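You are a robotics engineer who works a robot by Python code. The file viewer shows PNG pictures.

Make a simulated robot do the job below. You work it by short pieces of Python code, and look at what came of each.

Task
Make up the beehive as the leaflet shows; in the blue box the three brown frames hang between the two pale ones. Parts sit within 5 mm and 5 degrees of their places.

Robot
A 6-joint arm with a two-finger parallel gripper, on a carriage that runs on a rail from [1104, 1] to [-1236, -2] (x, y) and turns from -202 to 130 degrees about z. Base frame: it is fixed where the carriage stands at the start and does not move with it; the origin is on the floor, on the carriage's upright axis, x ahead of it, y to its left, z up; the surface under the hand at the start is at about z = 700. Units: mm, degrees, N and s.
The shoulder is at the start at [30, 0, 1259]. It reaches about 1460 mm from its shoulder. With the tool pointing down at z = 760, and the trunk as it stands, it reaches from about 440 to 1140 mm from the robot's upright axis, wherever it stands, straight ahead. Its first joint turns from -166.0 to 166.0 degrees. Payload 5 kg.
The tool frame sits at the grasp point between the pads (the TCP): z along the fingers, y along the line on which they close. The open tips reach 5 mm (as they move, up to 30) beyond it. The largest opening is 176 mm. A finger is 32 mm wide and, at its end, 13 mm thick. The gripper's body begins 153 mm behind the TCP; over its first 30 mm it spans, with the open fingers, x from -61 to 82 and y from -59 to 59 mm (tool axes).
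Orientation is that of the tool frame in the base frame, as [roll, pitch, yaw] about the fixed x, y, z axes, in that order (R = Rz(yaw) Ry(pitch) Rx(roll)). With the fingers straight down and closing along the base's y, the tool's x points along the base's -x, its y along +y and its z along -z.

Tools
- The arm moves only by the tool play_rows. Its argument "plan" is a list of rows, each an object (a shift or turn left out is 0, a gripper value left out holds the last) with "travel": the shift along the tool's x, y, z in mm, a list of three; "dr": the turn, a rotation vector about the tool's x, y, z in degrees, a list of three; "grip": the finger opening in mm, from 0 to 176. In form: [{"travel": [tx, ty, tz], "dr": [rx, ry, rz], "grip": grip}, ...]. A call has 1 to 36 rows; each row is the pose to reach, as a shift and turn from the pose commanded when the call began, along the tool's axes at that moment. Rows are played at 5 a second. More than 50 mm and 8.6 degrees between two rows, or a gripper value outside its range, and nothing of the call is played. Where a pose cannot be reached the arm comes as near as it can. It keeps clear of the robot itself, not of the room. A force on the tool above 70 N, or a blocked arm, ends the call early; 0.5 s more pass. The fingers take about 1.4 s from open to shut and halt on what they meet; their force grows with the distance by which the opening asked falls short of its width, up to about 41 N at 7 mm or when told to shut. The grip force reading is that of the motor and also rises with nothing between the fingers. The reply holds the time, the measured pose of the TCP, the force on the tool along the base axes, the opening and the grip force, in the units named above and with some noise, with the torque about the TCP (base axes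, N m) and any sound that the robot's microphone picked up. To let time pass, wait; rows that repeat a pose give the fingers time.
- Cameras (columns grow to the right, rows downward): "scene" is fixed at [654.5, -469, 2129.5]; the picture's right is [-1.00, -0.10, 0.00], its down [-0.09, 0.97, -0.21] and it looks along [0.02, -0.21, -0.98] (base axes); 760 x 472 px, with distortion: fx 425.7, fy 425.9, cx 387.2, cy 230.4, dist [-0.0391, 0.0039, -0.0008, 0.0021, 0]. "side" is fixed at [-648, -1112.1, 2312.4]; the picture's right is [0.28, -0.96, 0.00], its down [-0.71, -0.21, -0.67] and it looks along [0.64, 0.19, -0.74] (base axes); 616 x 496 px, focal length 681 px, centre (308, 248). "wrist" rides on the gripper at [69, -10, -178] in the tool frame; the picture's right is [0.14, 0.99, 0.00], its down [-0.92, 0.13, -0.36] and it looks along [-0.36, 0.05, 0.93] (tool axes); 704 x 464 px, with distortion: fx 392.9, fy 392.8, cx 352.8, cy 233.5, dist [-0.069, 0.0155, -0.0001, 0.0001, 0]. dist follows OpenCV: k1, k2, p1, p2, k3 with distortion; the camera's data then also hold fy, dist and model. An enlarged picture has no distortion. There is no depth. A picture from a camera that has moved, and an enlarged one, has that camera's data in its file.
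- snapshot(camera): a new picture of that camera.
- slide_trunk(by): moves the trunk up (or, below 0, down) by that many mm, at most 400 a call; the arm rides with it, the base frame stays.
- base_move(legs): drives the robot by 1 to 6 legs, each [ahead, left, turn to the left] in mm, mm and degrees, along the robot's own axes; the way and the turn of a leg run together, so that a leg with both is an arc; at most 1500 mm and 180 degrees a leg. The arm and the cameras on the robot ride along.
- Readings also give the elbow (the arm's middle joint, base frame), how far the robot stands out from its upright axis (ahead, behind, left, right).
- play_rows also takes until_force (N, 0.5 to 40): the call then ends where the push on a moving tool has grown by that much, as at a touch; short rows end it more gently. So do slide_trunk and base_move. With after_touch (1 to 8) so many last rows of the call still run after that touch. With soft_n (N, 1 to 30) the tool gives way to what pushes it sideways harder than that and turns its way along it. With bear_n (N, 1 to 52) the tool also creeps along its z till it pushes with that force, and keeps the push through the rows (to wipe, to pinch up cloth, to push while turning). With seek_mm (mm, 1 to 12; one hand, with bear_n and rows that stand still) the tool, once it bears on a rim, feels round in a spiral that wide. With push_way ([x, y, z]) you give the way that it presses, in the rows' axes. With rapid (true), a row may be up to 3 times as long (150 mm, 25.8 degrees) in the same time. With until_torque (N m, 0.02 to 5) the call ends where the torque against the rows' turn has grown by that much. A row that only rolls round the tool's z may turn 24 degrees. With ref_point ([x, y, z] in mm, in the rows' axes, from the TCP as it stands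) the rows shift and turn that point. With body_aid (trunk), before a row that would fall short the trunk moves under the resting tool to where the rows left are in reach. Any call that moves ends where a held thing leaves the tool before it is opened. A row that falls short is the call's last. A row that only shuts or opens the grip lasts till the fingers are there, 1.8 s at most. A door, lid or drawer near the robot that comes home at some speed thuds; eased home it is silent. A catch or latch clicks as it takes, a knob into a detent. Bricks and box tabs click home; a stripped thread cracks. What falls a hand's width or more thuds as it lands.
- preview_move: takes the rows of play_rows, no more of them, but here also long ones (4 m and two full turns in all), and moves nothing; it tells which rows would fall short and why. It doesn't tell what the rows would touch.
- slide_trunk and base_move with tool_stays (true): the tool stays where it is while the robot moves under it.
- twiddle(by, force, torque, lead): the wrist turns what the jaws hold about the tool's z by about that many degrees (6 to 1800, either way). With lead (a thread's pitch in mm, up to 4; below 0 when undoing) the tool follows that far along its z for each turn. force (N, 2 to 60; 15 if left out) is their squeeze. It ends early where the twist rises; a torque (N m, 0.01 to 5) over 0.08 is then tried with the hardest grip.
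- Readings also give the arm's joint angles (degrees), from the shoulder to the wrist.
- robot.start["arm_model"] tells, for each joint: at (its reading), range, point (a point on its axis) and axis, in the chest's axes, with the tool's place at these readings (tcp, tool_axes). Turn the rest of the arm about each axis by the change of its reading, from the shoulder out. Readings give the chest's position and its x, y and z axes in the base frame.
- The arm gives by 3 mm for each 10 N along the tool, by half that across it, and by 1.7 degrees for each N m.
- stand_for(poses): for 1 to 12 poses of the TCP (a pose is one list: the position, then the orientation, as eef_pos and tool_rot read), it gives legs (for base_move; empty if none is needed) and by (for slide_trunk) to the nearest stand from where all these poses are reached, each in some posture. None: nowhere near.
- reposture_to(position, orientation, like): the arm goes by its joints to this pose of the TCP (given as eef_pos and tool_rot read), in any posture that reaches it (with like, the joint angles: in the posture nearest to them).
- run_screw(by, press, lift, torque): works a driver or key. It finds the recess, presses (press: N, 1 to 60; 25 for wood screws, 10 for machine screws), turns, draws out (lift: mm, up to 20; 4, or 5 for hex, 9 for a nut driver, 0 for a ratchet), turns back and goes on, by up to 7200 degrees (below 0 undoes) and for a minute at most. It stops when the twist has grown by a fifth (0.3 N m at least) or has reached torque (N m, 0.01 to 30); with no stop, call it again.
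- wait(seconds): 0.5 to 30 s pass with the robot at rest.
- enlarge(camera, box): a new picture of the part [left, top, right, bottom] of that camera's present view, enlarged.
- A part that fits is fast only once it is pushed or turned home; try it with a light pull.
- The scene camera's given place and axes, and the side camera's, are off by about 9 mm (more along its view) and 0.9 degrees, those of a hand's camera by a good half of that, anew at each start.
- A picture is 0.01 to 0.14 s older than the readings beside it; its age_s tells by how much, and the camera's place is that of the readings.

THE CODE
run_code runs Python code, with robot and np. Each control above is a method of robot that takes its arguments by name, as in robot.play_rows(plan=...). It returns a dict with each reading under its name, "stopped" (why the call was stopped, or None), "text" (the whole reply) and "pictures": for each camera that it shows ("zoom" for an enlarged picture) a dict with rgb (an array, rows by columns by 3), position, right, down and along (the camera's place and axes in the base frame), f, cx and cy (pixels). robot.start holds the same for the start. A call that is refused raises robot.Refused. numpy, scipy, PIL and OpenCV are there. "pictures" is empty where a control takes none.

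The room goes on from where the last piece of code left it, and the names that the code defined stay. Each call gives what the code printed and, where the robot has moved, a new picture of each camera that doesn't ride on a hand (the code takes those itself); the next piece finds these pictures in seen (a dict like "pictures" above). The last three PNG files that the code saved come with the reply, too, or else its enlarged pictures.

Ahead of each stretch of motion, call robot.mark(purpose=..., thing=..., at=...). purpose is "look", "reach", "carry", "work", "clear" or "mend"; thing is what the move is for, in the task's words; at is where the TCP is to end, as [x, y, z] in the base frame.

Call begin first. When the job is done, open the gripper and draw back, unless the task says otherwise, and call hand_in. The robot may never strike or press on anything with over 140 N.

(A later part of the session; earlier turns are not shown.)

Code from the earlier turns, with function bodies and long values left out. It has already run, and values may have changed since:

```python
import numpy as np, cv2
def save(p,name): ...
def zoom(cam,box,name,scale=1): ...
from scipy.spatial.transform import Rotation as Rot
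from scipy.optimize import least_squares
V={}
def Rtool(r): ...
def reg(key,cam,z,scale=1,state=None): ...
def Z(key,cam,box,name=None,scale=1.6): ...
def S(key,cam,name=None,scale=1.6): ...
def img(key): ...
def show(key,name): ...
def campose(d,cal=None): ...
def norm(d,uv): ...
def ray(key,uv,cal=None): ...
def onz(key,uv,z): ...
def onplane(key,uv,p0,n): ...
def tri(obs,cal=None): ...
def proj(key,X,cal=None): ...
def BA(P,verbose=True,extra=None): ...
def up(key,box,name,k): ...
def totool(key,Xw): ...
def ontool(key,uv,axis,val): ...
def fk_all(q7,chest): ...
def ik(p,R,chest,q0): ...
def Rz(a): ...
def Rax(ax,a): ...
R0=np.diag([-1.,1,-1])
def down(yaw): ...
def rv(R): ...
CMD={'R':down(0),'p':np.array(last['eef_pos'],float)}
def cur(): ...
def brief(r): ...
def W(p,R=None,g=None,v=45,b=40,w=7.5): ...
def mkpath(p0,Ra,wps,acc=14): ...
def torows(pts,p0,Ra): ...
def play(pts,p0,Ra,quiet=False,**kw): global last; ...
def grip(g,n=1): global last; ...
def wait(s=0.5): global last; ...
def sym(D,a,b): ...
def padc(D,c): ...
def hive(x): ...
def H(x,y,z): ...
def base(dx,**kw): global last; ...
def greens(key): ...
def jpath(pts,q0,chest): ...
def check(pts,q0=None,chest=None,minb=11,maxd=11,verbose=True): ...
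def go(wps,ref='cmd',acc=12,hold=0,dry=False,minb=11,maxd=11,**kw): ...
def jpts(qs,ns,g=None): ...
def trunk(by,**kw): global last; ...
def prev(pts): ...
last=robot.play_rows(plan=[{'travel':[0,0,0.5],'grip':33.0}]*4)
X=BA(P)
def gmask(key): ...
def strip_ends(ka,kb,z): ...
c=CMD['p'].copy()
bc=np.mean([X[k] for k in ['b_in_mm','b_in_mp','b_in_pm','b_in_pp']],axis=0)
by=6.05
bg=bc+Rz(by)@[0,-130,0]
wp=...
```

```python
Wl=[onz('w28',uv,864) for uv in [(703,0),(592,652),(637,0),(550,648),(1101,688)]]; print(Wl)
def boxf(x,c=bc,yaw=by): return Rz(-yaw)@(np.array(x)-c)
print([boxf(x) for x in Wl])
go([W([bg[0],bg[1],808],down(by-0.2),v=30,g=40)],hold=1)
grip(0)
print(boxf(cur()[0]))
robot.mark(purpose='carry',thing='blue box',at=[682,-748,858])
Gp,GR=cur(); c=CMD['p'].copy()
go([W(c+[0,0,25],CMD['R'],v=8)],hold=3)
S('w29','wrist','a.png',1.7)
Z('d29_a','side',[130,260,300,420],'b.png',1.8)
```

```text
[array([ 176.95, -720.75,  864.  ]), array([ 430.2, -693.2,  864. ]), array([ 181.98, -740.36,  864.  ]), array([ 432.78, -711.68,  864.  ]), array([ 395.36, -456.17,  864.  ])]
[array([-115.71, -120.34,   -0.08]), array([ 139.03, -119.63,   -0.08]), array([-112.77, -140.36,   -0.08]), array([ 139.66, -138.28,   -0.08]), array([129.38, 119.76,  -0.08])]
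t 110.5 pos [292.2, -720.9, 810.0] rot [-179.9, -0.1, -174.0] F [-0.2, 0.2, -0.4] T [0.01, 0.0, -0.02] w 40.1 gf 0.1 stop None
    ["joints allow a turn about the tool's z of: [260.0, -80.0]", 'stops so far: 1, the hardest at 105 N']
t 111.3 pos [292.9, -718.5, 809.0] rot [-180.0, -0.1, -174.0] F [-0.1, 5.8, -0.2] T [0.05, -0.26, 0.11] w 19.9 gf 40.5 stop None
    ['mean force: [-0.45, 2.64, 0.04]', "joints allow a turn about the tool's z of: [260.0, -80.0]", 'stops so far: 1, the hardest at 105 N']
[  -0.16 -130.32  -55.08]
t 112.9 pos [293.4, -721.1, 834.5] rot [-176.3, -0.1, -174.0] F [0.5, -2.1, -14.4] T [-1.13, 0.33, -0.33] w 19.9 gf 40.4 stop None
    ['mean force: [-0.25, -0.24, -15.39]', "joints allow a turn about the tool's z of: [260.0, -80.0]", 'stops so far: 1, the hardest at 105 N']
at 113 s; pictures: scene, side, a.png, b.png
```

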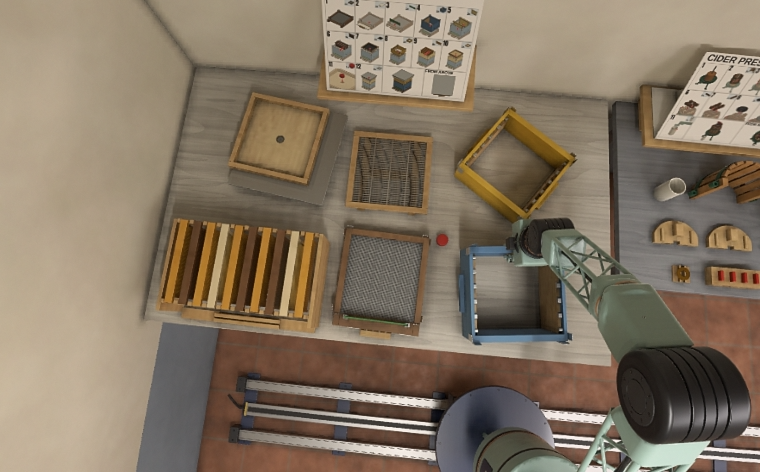

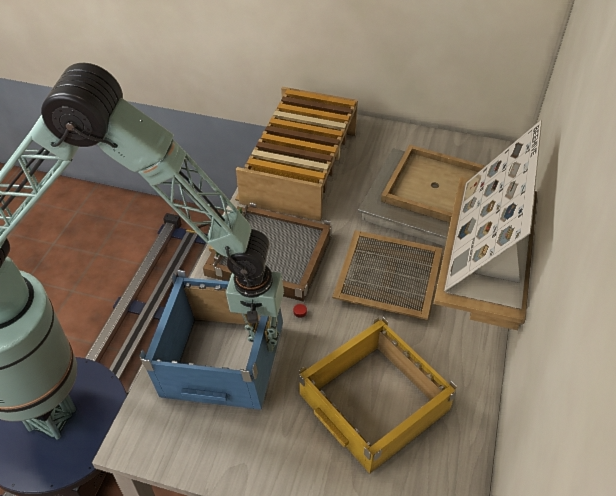

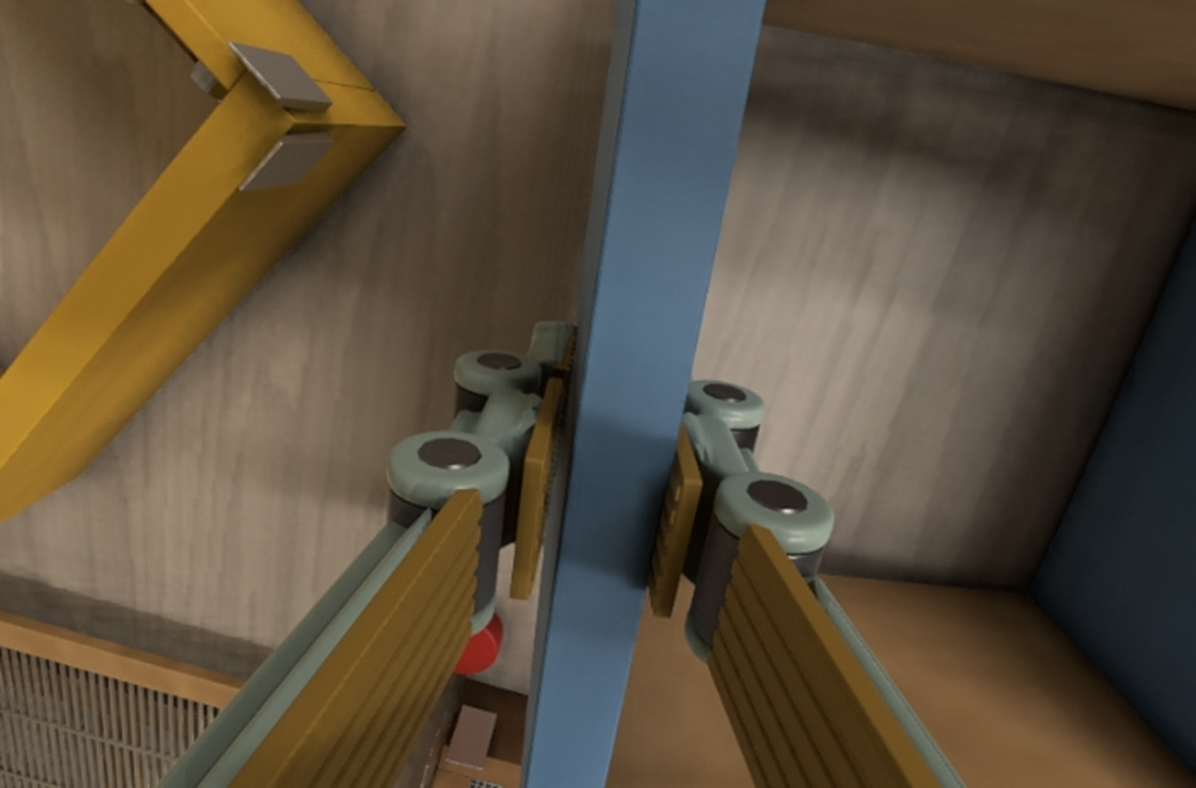

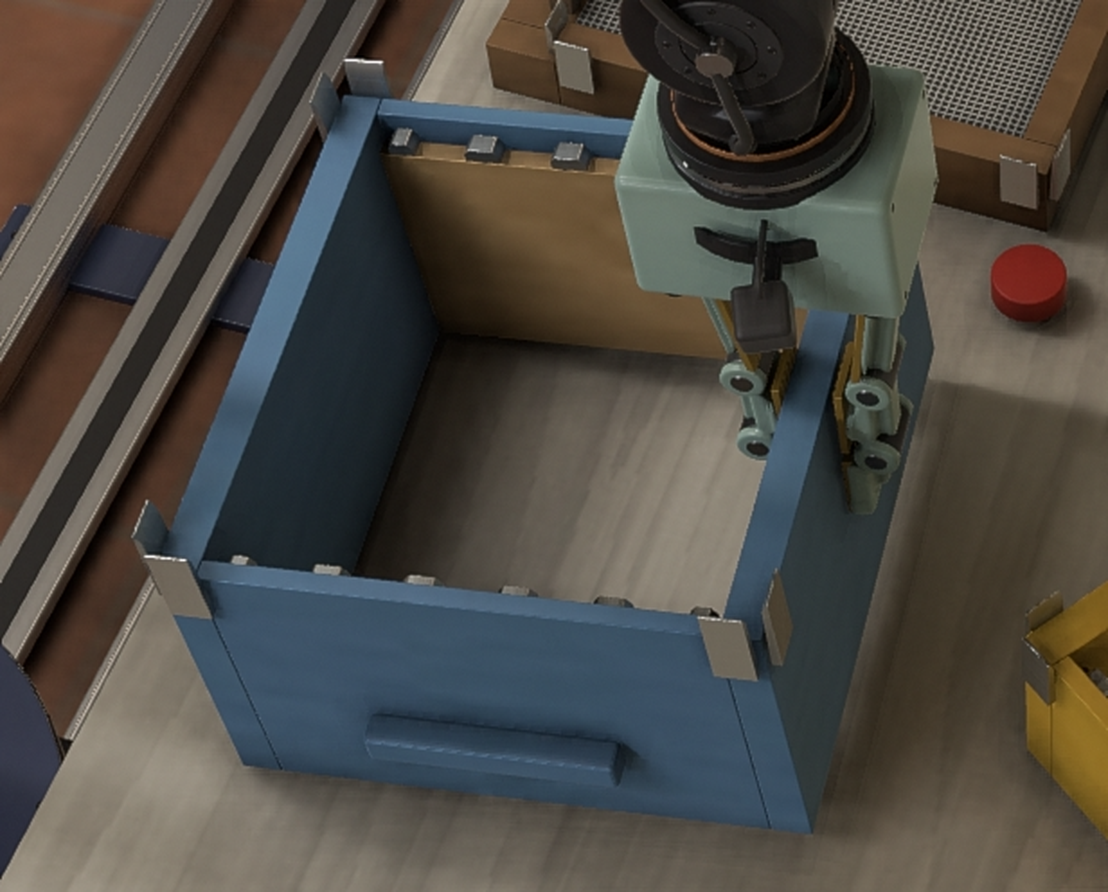

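```python
Fp=[onz('s28_a',uv,751.2) for uv in [(415,110),(829,163),(418,77),(831,131)]]
Fq=[onz('s11_a',(223,531),738.1),onz('s11_b',(789,676),738.1)]
print(Fp,Fq)
fm=(Fq[0]+Fq[1])/2; bm=(Fp[0]+Fp[1])/2
HY=-1.67; print(np.degrees(np.arctan2(*(Fq[0]-Fq[1])[[1,0]])),np.degrees(np.arctan2(*(Fp[0]-Fp[1])[[1,0]])),-np.degrees(np.arctan2((fm-bm)[0],(fm-bm)[1])),np.linalg.norm((fm-bm)[:2]))
hu=Rz(HY)@[0,1,0]; hx=Rz(HY)@[1,0,0]
HC=((fm-hu*180)+(bm+hu*120))/2; HC[2]=0; print(HC)
def H(x,y,z): return HC+hx*x+hu*y+[0,0,z]
def hive(x): d=np.array(x)-HC; return np.array([d@hx,d@hu,x[2]])
c=CMD['p'].copy()
R1=Rz(by)@Rax([1,0,0],5.2)@Rz(-by)@CMD['R']; R2=Rz(HY-by)@R1
wp=[W(c+[0,0,90],R1,v=18,w=2,b=35),W(H(0,-130,925),R2,v=28,b=20),W(H(0,-130,905),R2,v=10)]
go(wp,acc=6,hold=4); print(last['joint angles'])
S('w30','wrist','a.png',1.7)
Z('d30_a','side',[180,150,350,320],'b.png',1.8)
Z('s30_a','scene',[315,200,455,345],'c.png',1.6)
```

```text
[array([ 800.75, -742.73,  751.2 ]), array([ 562.08, -734.59,  751.2 ]), array([ 801.22, -762.13,  751.2 ]), array([ 562.4 , -753.24,  751.2 ])] [array([ 831.24, -443.47,  738.1 ]), array([ 551.94, -433.95,  738.1 ])]
-1.9512269126594994 -1.9529130097750194 -1.94379407692986 300.12238557594054
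[ 685.63 -618.67    0.  ]
t 118.9 pos [684.0, -750.0, 905.4] rot [176.8, -0.1, 178.2] F [-1.0, -1.4, -18.7] T [-2.43, -0.06, -0.08] w 19.9 gf 40.7 stop None
    ['mean force: [0.14, 0.18, -15.82]', "joints allow a turn about the tool's z of: [230.0, -110.0]", 'stops so far: 1, the hardest at 105 N']
[57.6, 45.5, 0.0, 78.1, 2.1, 59.2, -56.9]
at 119 s; pictures: scene, side, a.png, b.png, c.png
```

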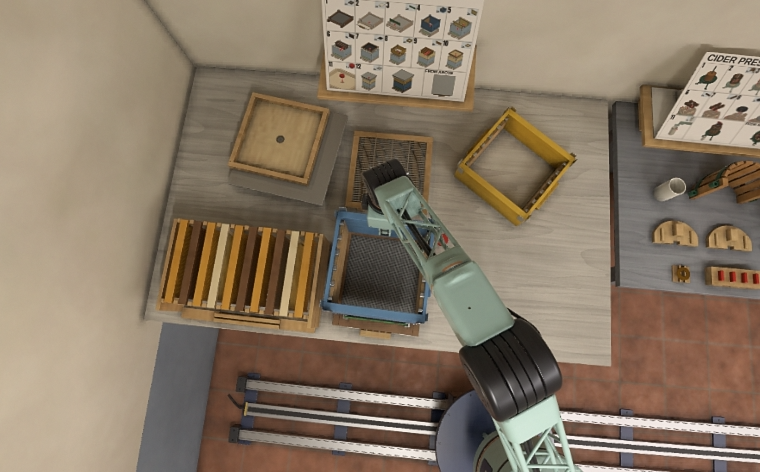

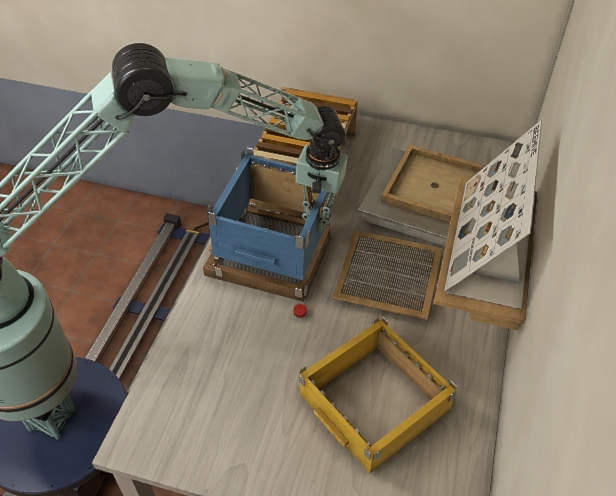

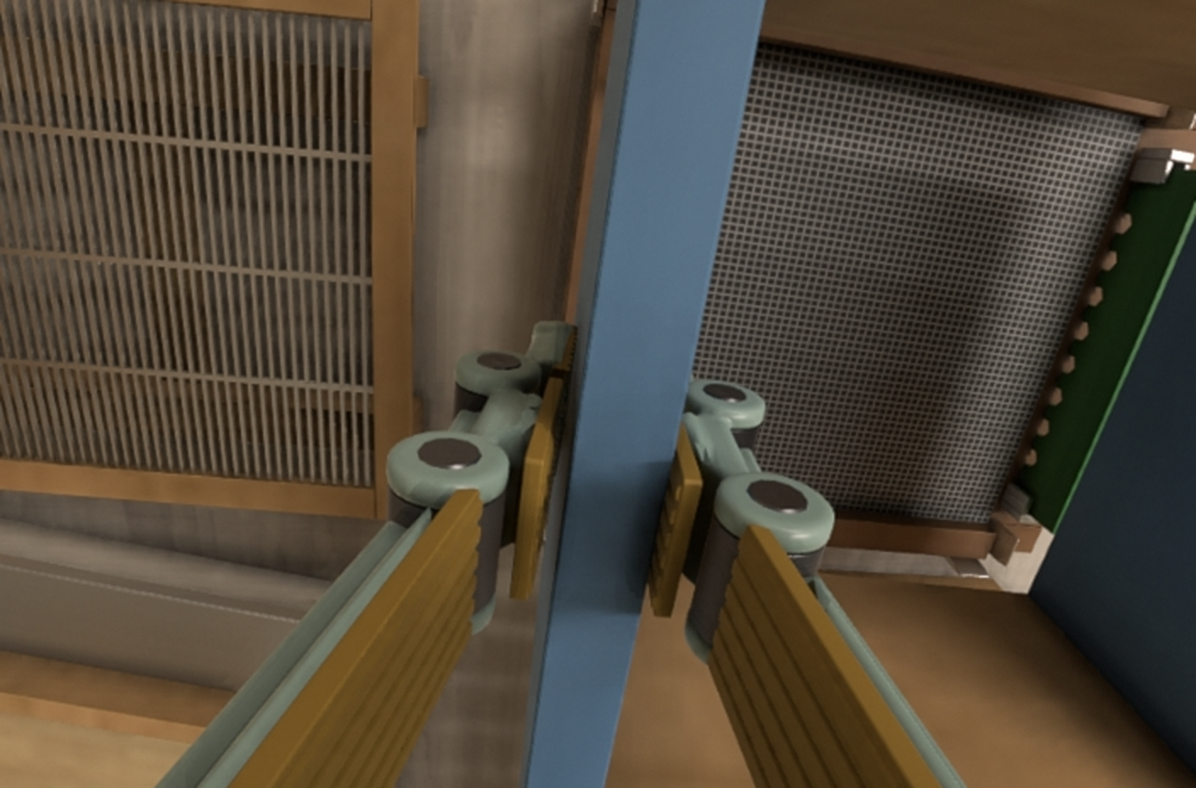

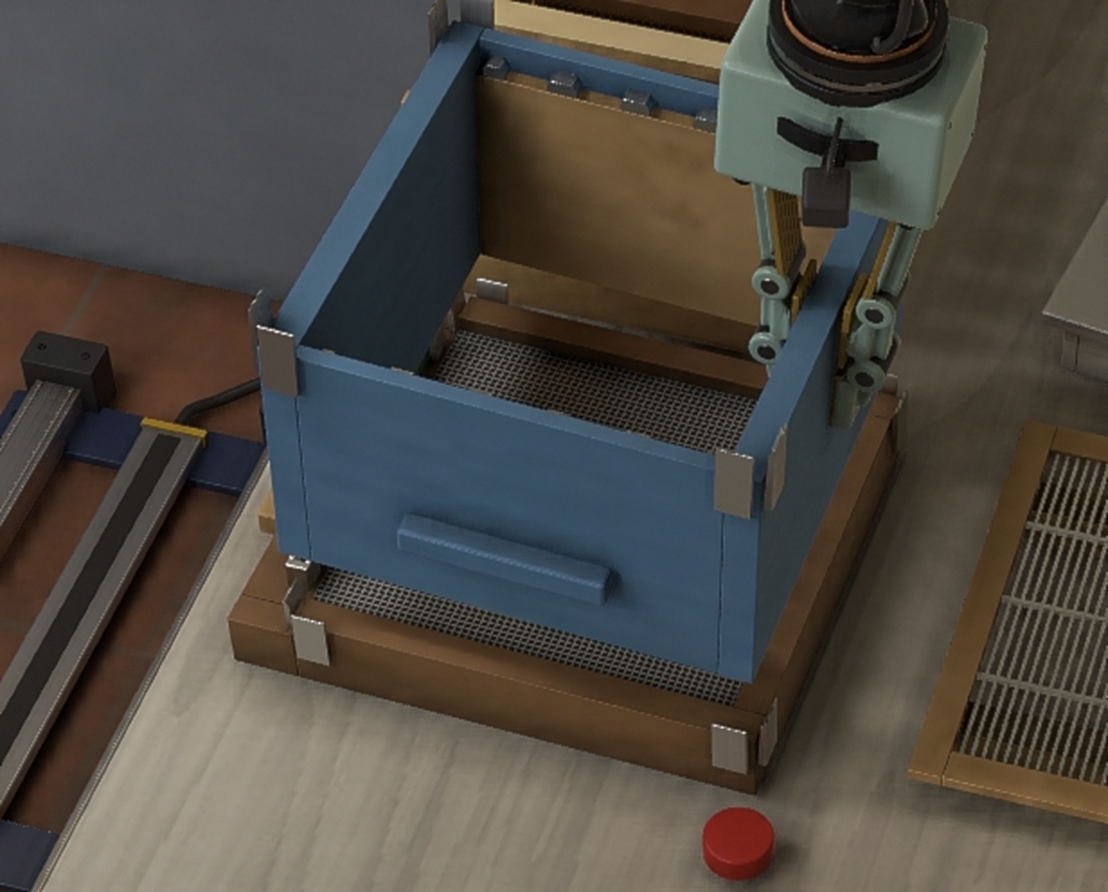

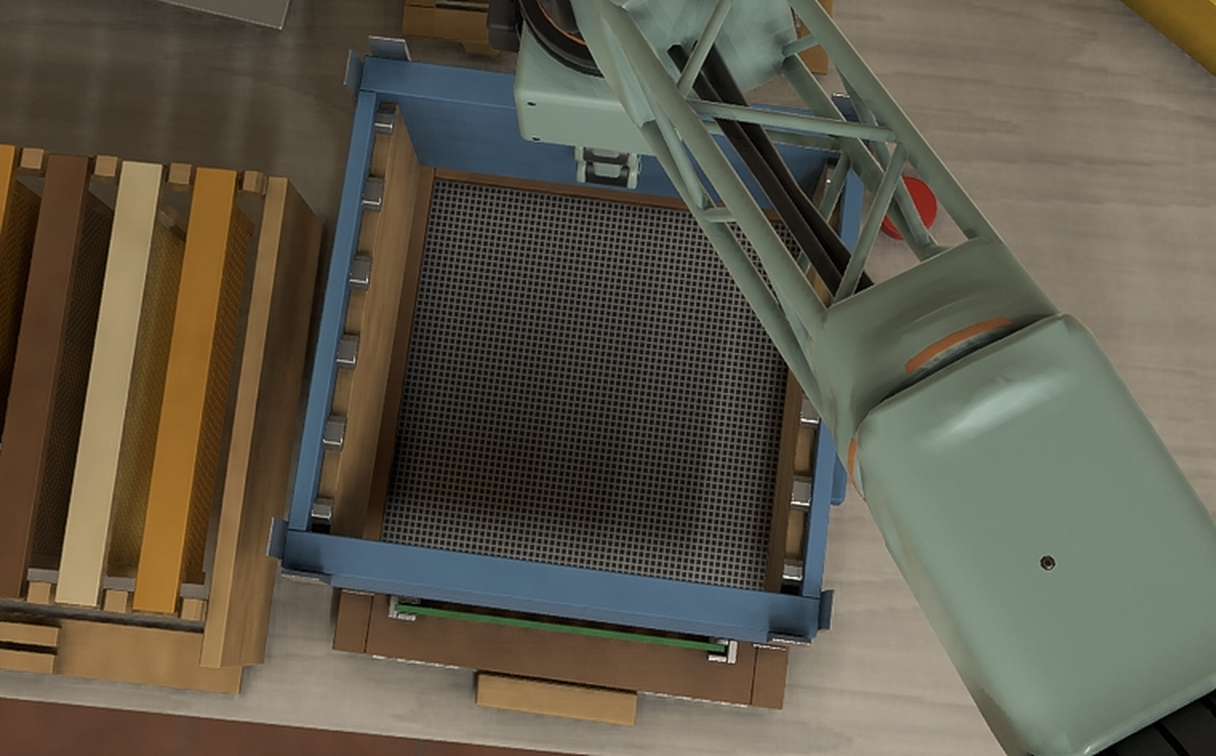

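```python
HY=-1.95; hu=Rz(HY)@[0,1,0]; hx=Rz(HY)@[1,0,0]
HC=((fm-hu*180)+(bm+hu*120))/2; HC[2]=0; print(HC)
def fitpose(obs,p0,yaw0):
    def f(x):
        R=Rot.from_rotvec(np.radians(x[3:])).as_matrix()@Rz(yaw0)
        return np.concatenate([proj(k,x[:3]+R@np.array(m,float))[0]-uv for k,uv,m in obs])
    s=least_squares(f,np.r_[p0,0,0,0],loss='soft_l1',f_scale=1.5)
    print('res',np.linalg.norm(s.fun.reshape(-1,2),axis=1).round(1))
    return s.x[:3],Rot.from_rotvec(np.radians(s.x[3:])).as_matrix()@Rz(yaw0)
def camtool(key):
    d=V[key]; Rc=np.array([d['right'],d['down'],d['along']]).T; U,_,Vt=np.linalg.svd(Rc); Rc=U@Vt
    Rt=Rc@MOUNT_R.T; return np.array(d['position'])-Rt@MOUNT_P,Rt
ks=['w0_a','w1','w2','w3','w4','w5','w7','w8','w9','w12_a','w16','w18','w19','w20','w21','w22','w23','w25','w28']
MOUNT_P=np.mean([totool(k,V[k]['position']) for k in ks],axis=0)
MOUNT_R=Rot.from_matrix([V[k]['Rt'].T@np.array([V[k]['right'],V[k]['down'],V[k]['along']]).T for k in ks]).mean().as_matrix()
print(MOUNT_P,np.std([totool(k,V[k]['position']) for k in ks],axis=0))
def now():
    S('_t','wrist'); return camtool('_t')
for i in range(2):
    p,R=now(); print(p,rv(R@R0.T))
print(camtool('w30')[0],rv(camtool('w30')[1]@R0.T))
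hb=162.4
obs=[('d30_a',(281,553),(-140,140,0)),('d30_a',(752,679),(-140,-140,0)),('d30_a',(309,561),(-140,120,0)),('d30_a',(718,669),(-140,-120,0)),('d30_a',(481,253),(120,120,0)),('d30_a',(482,29),(140,120,hb)),
('s30_a',(306,532),(130,120,hb)),('s30_a',(803,593),(-130,120,hb)),('s30_a',(375,94),(130,-120,hb)),('s30_a',(365,57),(140,-140,hb)),('w30',(1030,593),(120,120,0))]
bp,bR=fitpose(obs,H(0,0,800),HY); print(hive(bp),rv(Rz(-HY)@bR))
```

```text
[ 685.48 -618.67    0.  ]
[  68.95   -9.47 -177.82] [0.81 0.94 0.85]
[ 685.16 -749.96  906.43] [ 3.34  0.04 -1.81]
[ 685.16 -749.96  906.43] [ 3.34  0.04 -1.81]
[ 685.16 -749.96  906.43] [ 3.34  0.04 -1.81]
res [2.3 2.1 3.4 1.9 1.4 1.8 2.8 6.1 1.4 1.1 1.1]
[  3.68   2.41 803.14] [ 1.61 -0.07  0.2 ]
at 119 s; pictures: none, as the robot has not moved
```

```python
def objto(op,oR,tp,tR):
    D=tR@oR.T; pm,Rm=now(); pn=tp+D@(pm-op)
    return CMD['p']+pn-pm, D@CMD['R']
p1,R1=objto(bp,bR,H(0,0,782),Rz(HY))
go([W(p1,R1,v=5,w=1)],acc=3,hold=4)
Z('d31_a','side',[180,150,350,320],'b.png',1.8)
Z('s31_a','scene',[315,200,455,345],'c.png',1.6)
S('w31','wrist','a.png',1.7)
```

```text
t 121.2 pos [680.2, -747.6, 890.3] rot [176.2, -0.5, 178.6] F [-0.1, 0.7, -13.7] T [-1.69, 0.18, 0.03] w 19.9 gf 40.9 stop None
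    ['mean force: [-0.3, -0.04, -15.37]', "joints allow a turn about the tool's z of: [230.0, -110.0]", 'stops so far: 1, the hardest at 105 N']
at 121 s; pictures: scene, side, b.png, c.png, a.png
```

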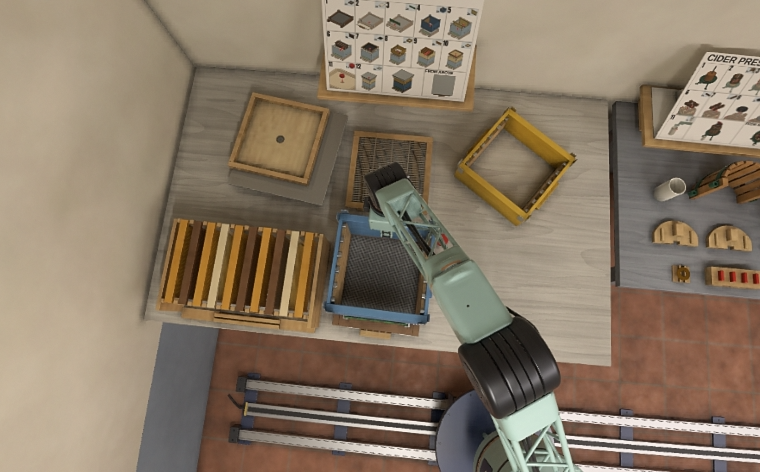

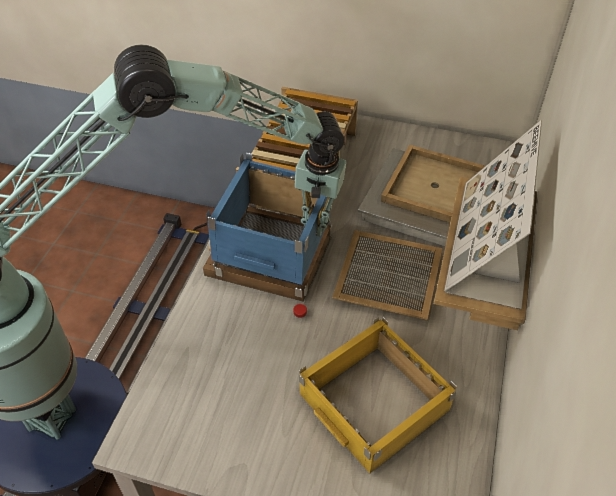

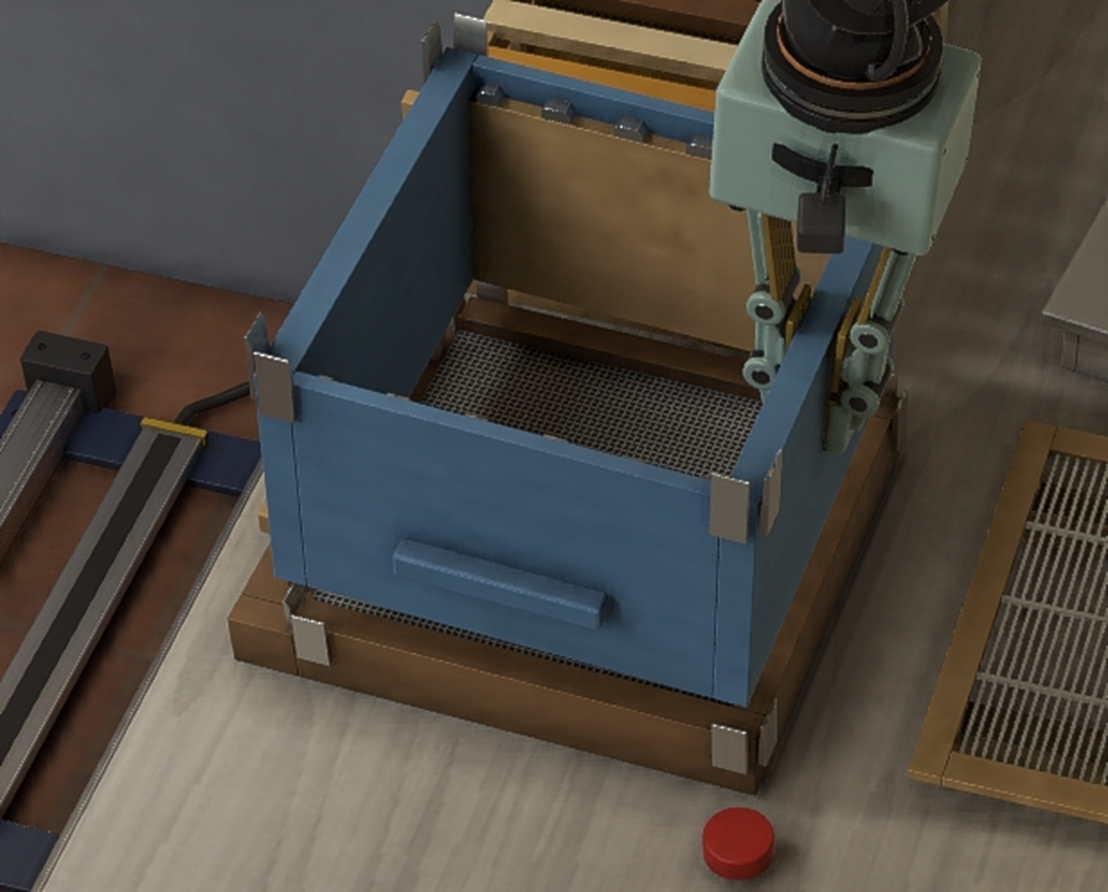

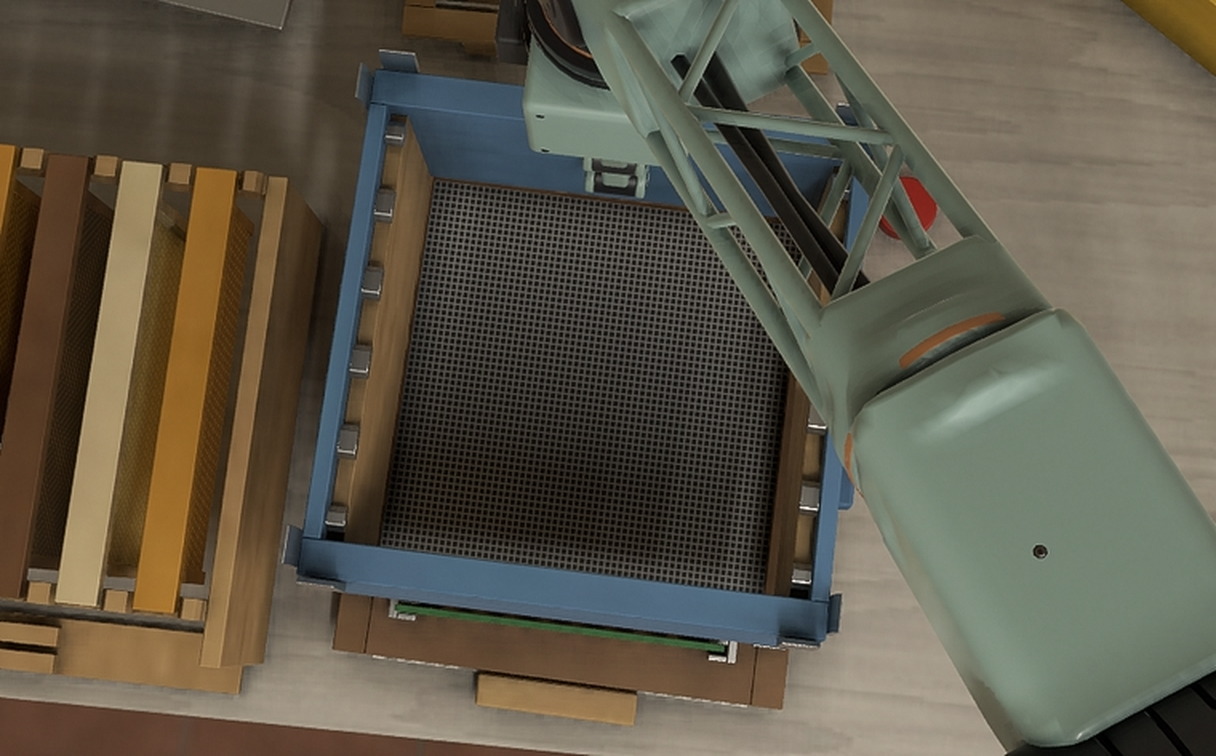

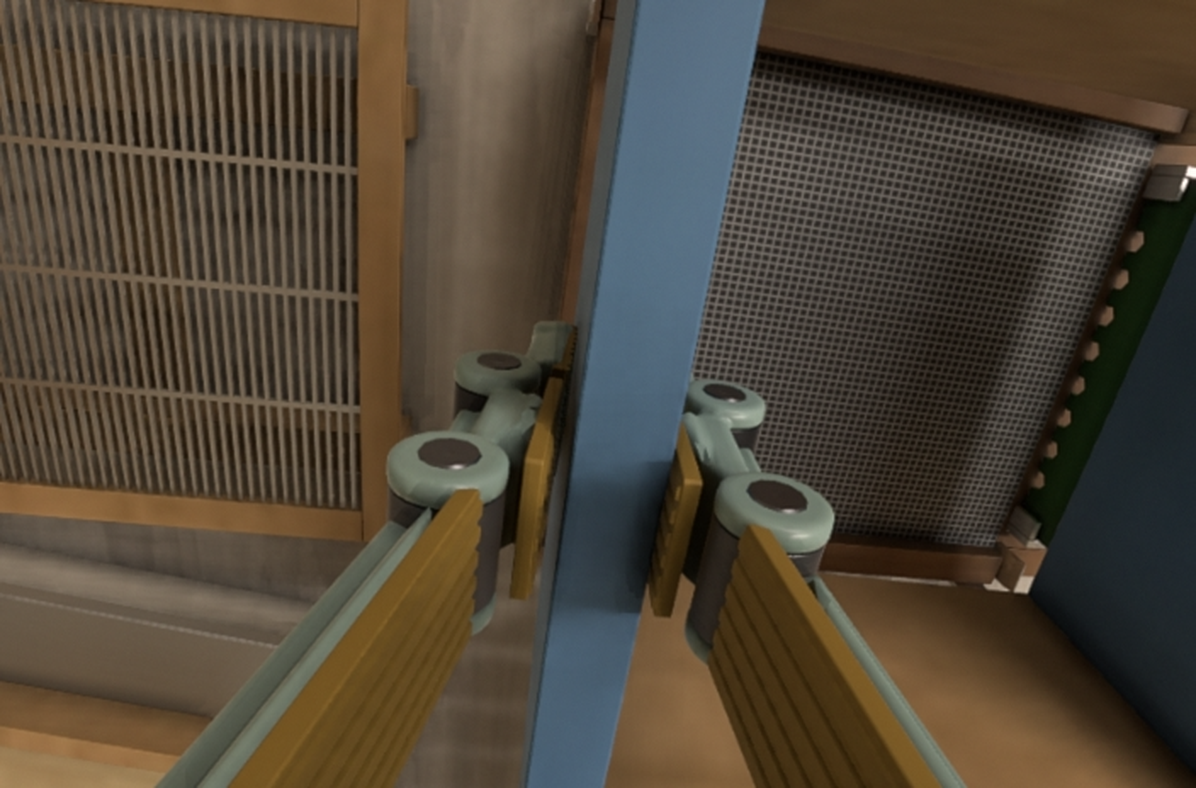

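```python
print(rv(CMD['R']@R0.T),CMD['p'])
p,R=now(); print(p,rv(R@R0.T))
for i in range(3):
    wait(0.6)
p,R=now(); print(p,rv(R@R0.T))
Z('d31_a','side',[180,150,350,320],'b.png',1.8)
Z('s31_a','scene',[315,200,455,345],'c.png',1.6)
```

```text
[ 3.59  0.02 -2.07] [ 677.86 -747.94  887.57]
[ 679.83 -747.86  889.66] [ 3.88  0.52 -1.48]
t 121.8 pos [679.4, -749.8, 886.9] rot [176.7, -0.4, 178.2] F [1.3, -1.2, -19.0] T [-2.34, -0.05, -0.11] w 19.9 gf 40.5 stop None
    ['mean force: [0.22, -0.11, -15.88]', 'stops so far: 1, the hardest at 105 N']
t 122.4 pos [681.1, -748.5, 889.2] rot [177.3, -0.1, 178.4] F [-1.1, 1.7, -14.9] T [-2.19, 0.01, -0.02] w 19.9 gf 40.3 stop None
    ['mean force: [0.07, -0.35, -16.1]', 'stops so far: 1, the hardest at 105 N']
t 123.0 pos [679.9, -747.8, 891.0] rot [176.6, -0.5, 178.5] F [0.2, 0.1, -12.9] T [-1.6, 0.22, 0.08] w 19.9 gf 40.3 stop None
    ['mean force: [-0.42, 0.04, -14.86]', 'stops so far: 1, the hardest at 105 N']
[ 679.85 -747.2   890.76] [ 3.6   0.34 -1.45]
at 123 s; pictures: scene, side, b.png, c.png
```

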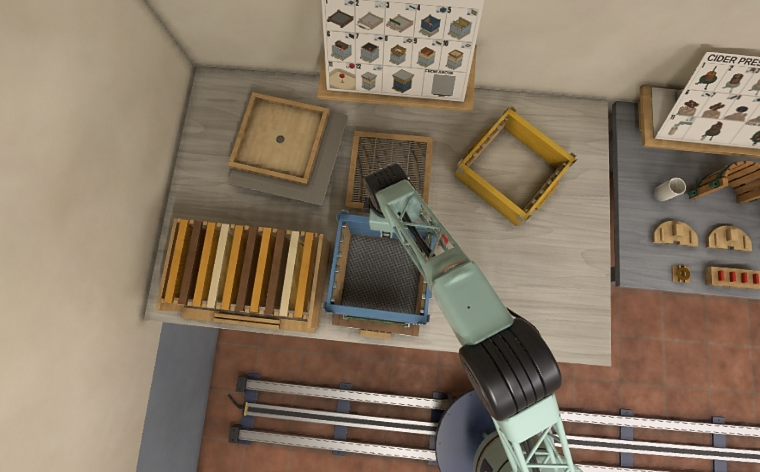

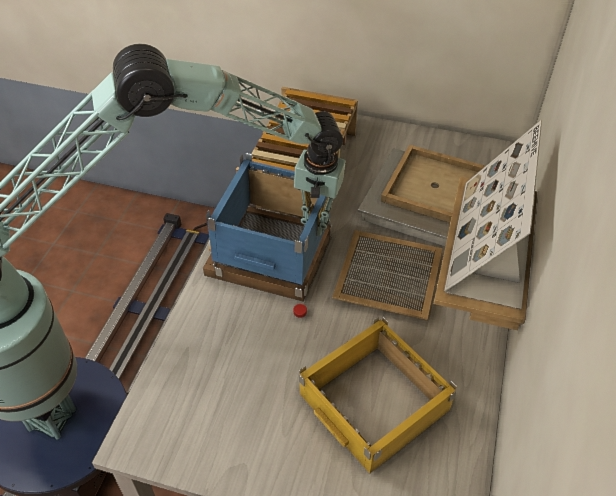

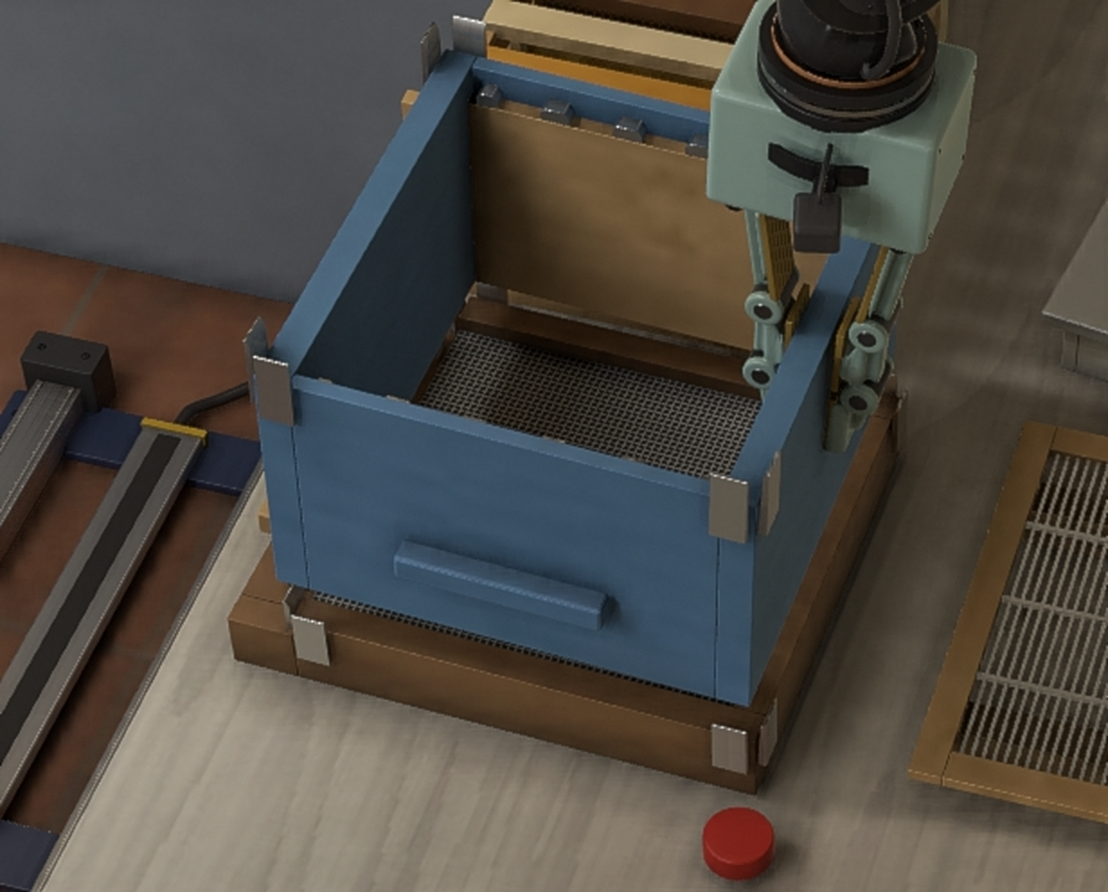

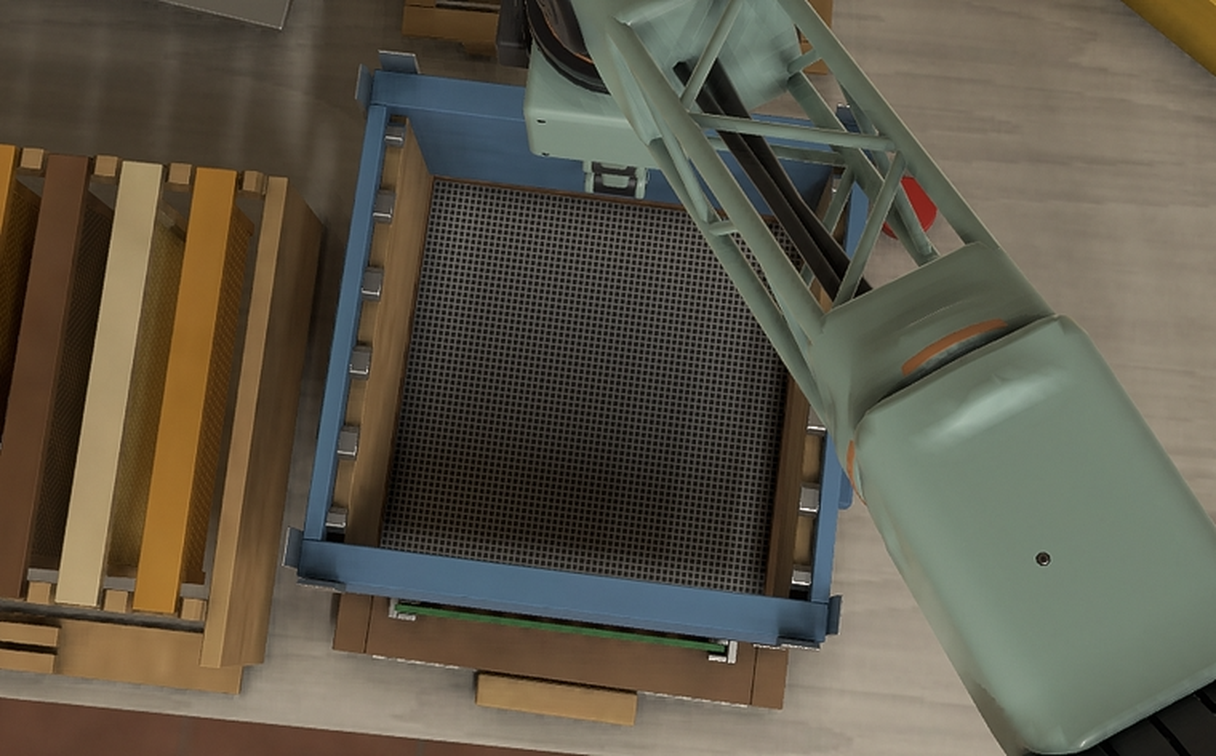

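```python
obs=[('d31_a',(277,581),(-140,140,0)),('d31_a',(749,706),(-140,-140,0)),('d31_a',(306,588),(-140,120,0)),('d31_a',(715,697),(-140,-120,0)),('d31_a',(474,283),(120,120,0)),('d31_a',(477,57),(140,120,hb)),
('s31_a',(321,541),(130,120,hb)),('s31_a',(812,601),(-130,120,hb)),('s31_a',(386,107),(130,-120,hb)),('s31_a',(376,70),(140,-140,hb))]
bp1,bR1=fitpose(obs,H(0,0,785),HY); print(hive(bp1),rv(Rz(-HY)@bR1))
p,R=now(); o1=R.T@(bp1-p); O1=R.T@bR1
p0_,R0_=camtool('w30'); o0=R0_.T@(bp-p0_); O0=R0_.T@bR
print(o0,o1,rv(O0@O1.T))
ob=(o0+o1)/2; Ob=Rot.from_matrix([O0,O1]).mean().as_matrix()
pm=np.array([680.1,-748.5,889.0]); Rm=Rot.from_rotvec(np.radians([3.25,0.33,-1.6])).as_matrix()@R0
print('mean box',hive(pm+Rm@ob),rv(Rz(-HY)@Rm@Ob))
def cmdfor(tp,tR):
    Rt=tR@Ob.T; pt=tp-Rt@ob
    return CMD['p']+pt-pm, Rt@Rm.T@CMD['R']
pa,Ra=cmdfor(H(0,-0.5,775),Rz(HY)); pb,Rb=cmdfor(H(0,-0.5,748),Rz(HY)); print(pa,pb,rv(Ra@R0.T))
go([W(pa,Ra,v=3,w=0.4,b=3),W(pb,Rb,v=2.5)],acc=2,until_force=12)
Z('d32_a','side',[180,150,350,320],'b.png',1.8)
Z('s32_a','scene',[315,200,455,345],'c.png',1.6)
S('w32','wrist','a.png',1.7)
```

```text
res [2.3 0.5 2.6 0.2 0.4 1.4 1.5 0.4 1.3 1.3]
[ -2.92   4.23 786.02] [1.81 0.39 0.64]
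[ -0.03 127.39 110.9 ] [ -0.23 126.06 112.87] [-0.04 -0.16  0.07]
mean box [ -2.35   2.91 784.47] [1.49 0.29 0.45]
[ 678.61 -748.62  881.51] [ 678.61 -748.62  854.51] [ 2.1  -0.26 -2.51]
t 126.9 pos [680.1, -749.4, 861.3] rot [178.2, 0.1, 177.7] F [0.3, -0.4, -16.3] T [-2.19, 0.09, -0.09] w 19.9 gf 40.4 stop stopped in row 15: the force on the tool changed by as much as was asked; the commanded pose now lies on the row's line, as far along as the tool got
    ["joints allow a turn about the tool's z of: [220.0, -110.0]", 'stops so far: 1, the hardest at 105 N', "stopped in row 15: the force on the tool changed by as much as was asked; the commanded pose now lies on the row's line, as far along as the tool got"]
at 127 s; pictures: scene, side, b.png, c.png, a.png
```

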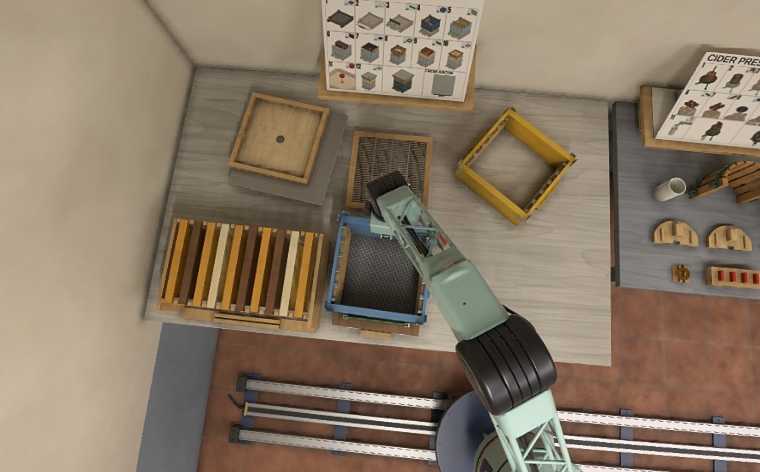

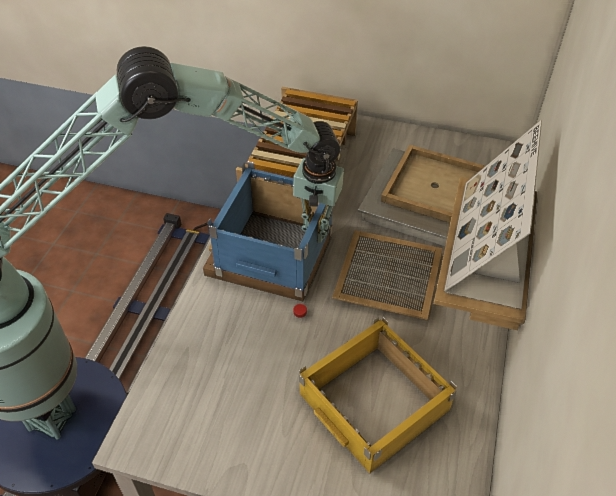

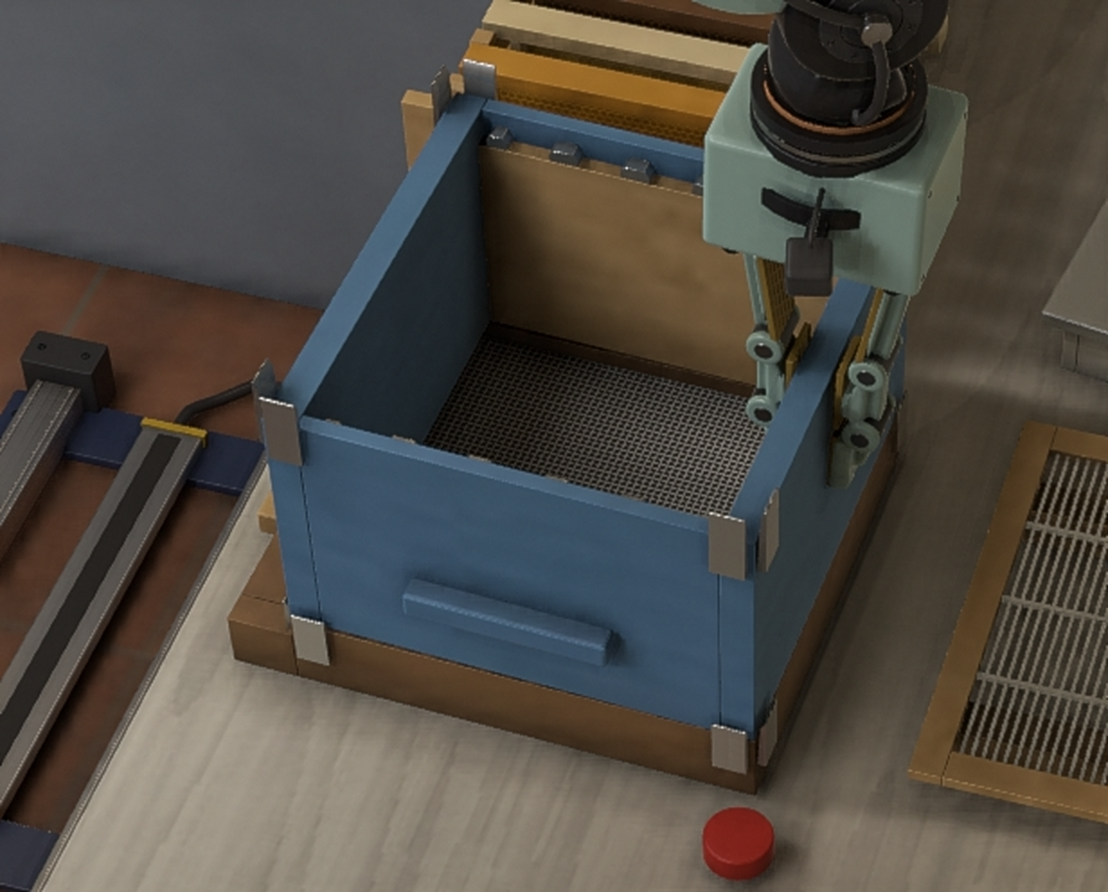

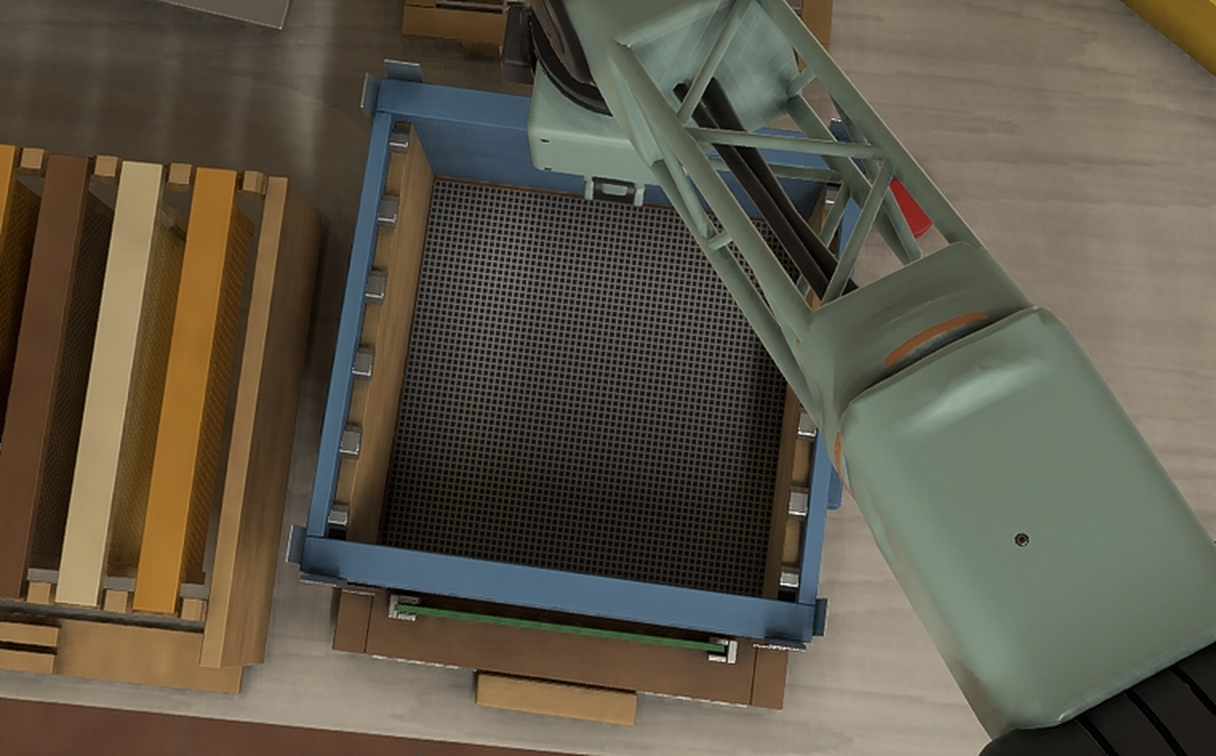

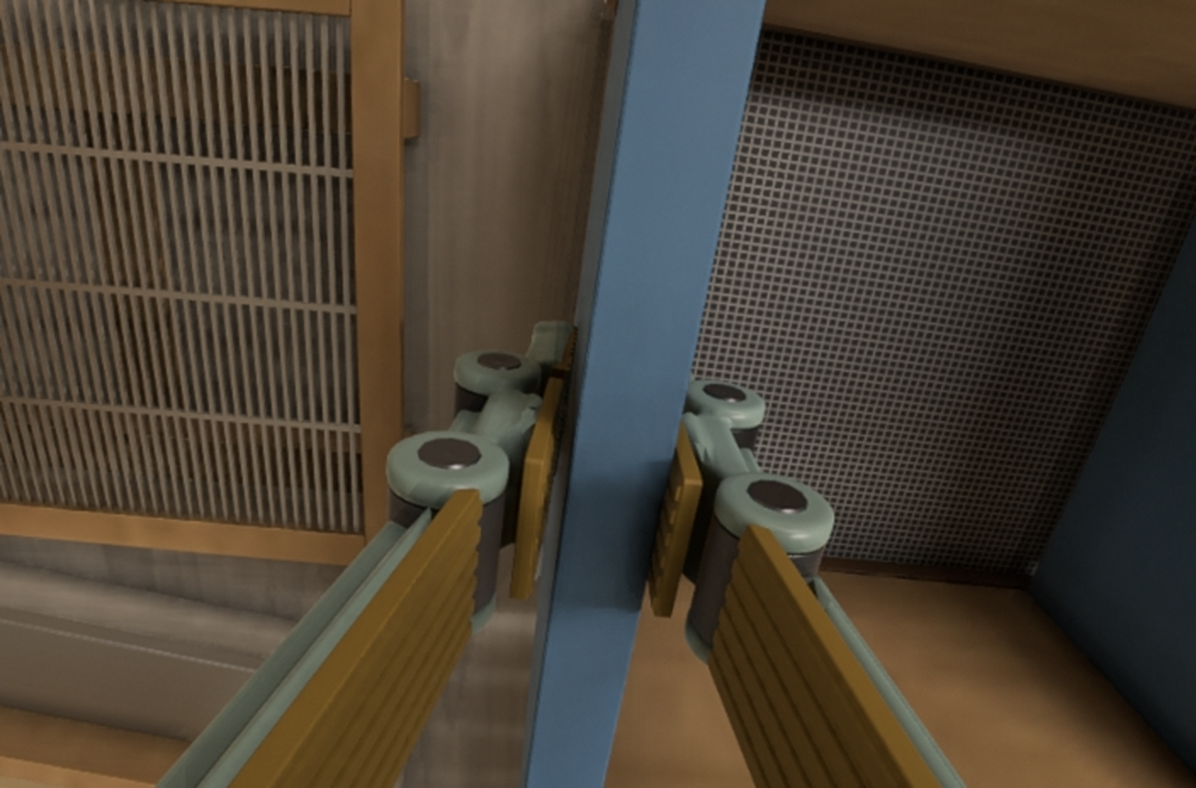

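```python
c=CMD['p'].copy()
go([W(c+[0,0,-3.5],Rax(hx,-0.8)@CMD['R'],v=1,w=0.3)],acc=1,hold=3)
print(CMD['p'],rv(CMD['R']@R0.T))
```

```text
t 128.3 pos [679.8, -749.2, 860.8] rot [178.6, 0.2, 177.7] F [-0.4, 0.3, -6.2] T [-1.96, -0.7, 0.17] w 19.9 gf 41.1 stop None
    ['mean force: [-0.74, 0.37, -5.88]', "joints allow a turn about the tool's z of: [220.0, -110.0]", 'stops so far: 1, the hardest at 105 N']
[ 678.06 -749.54  854.37] [ 1.19 -0.55 -2.86]
at 128 s; pictures: scene, side
```

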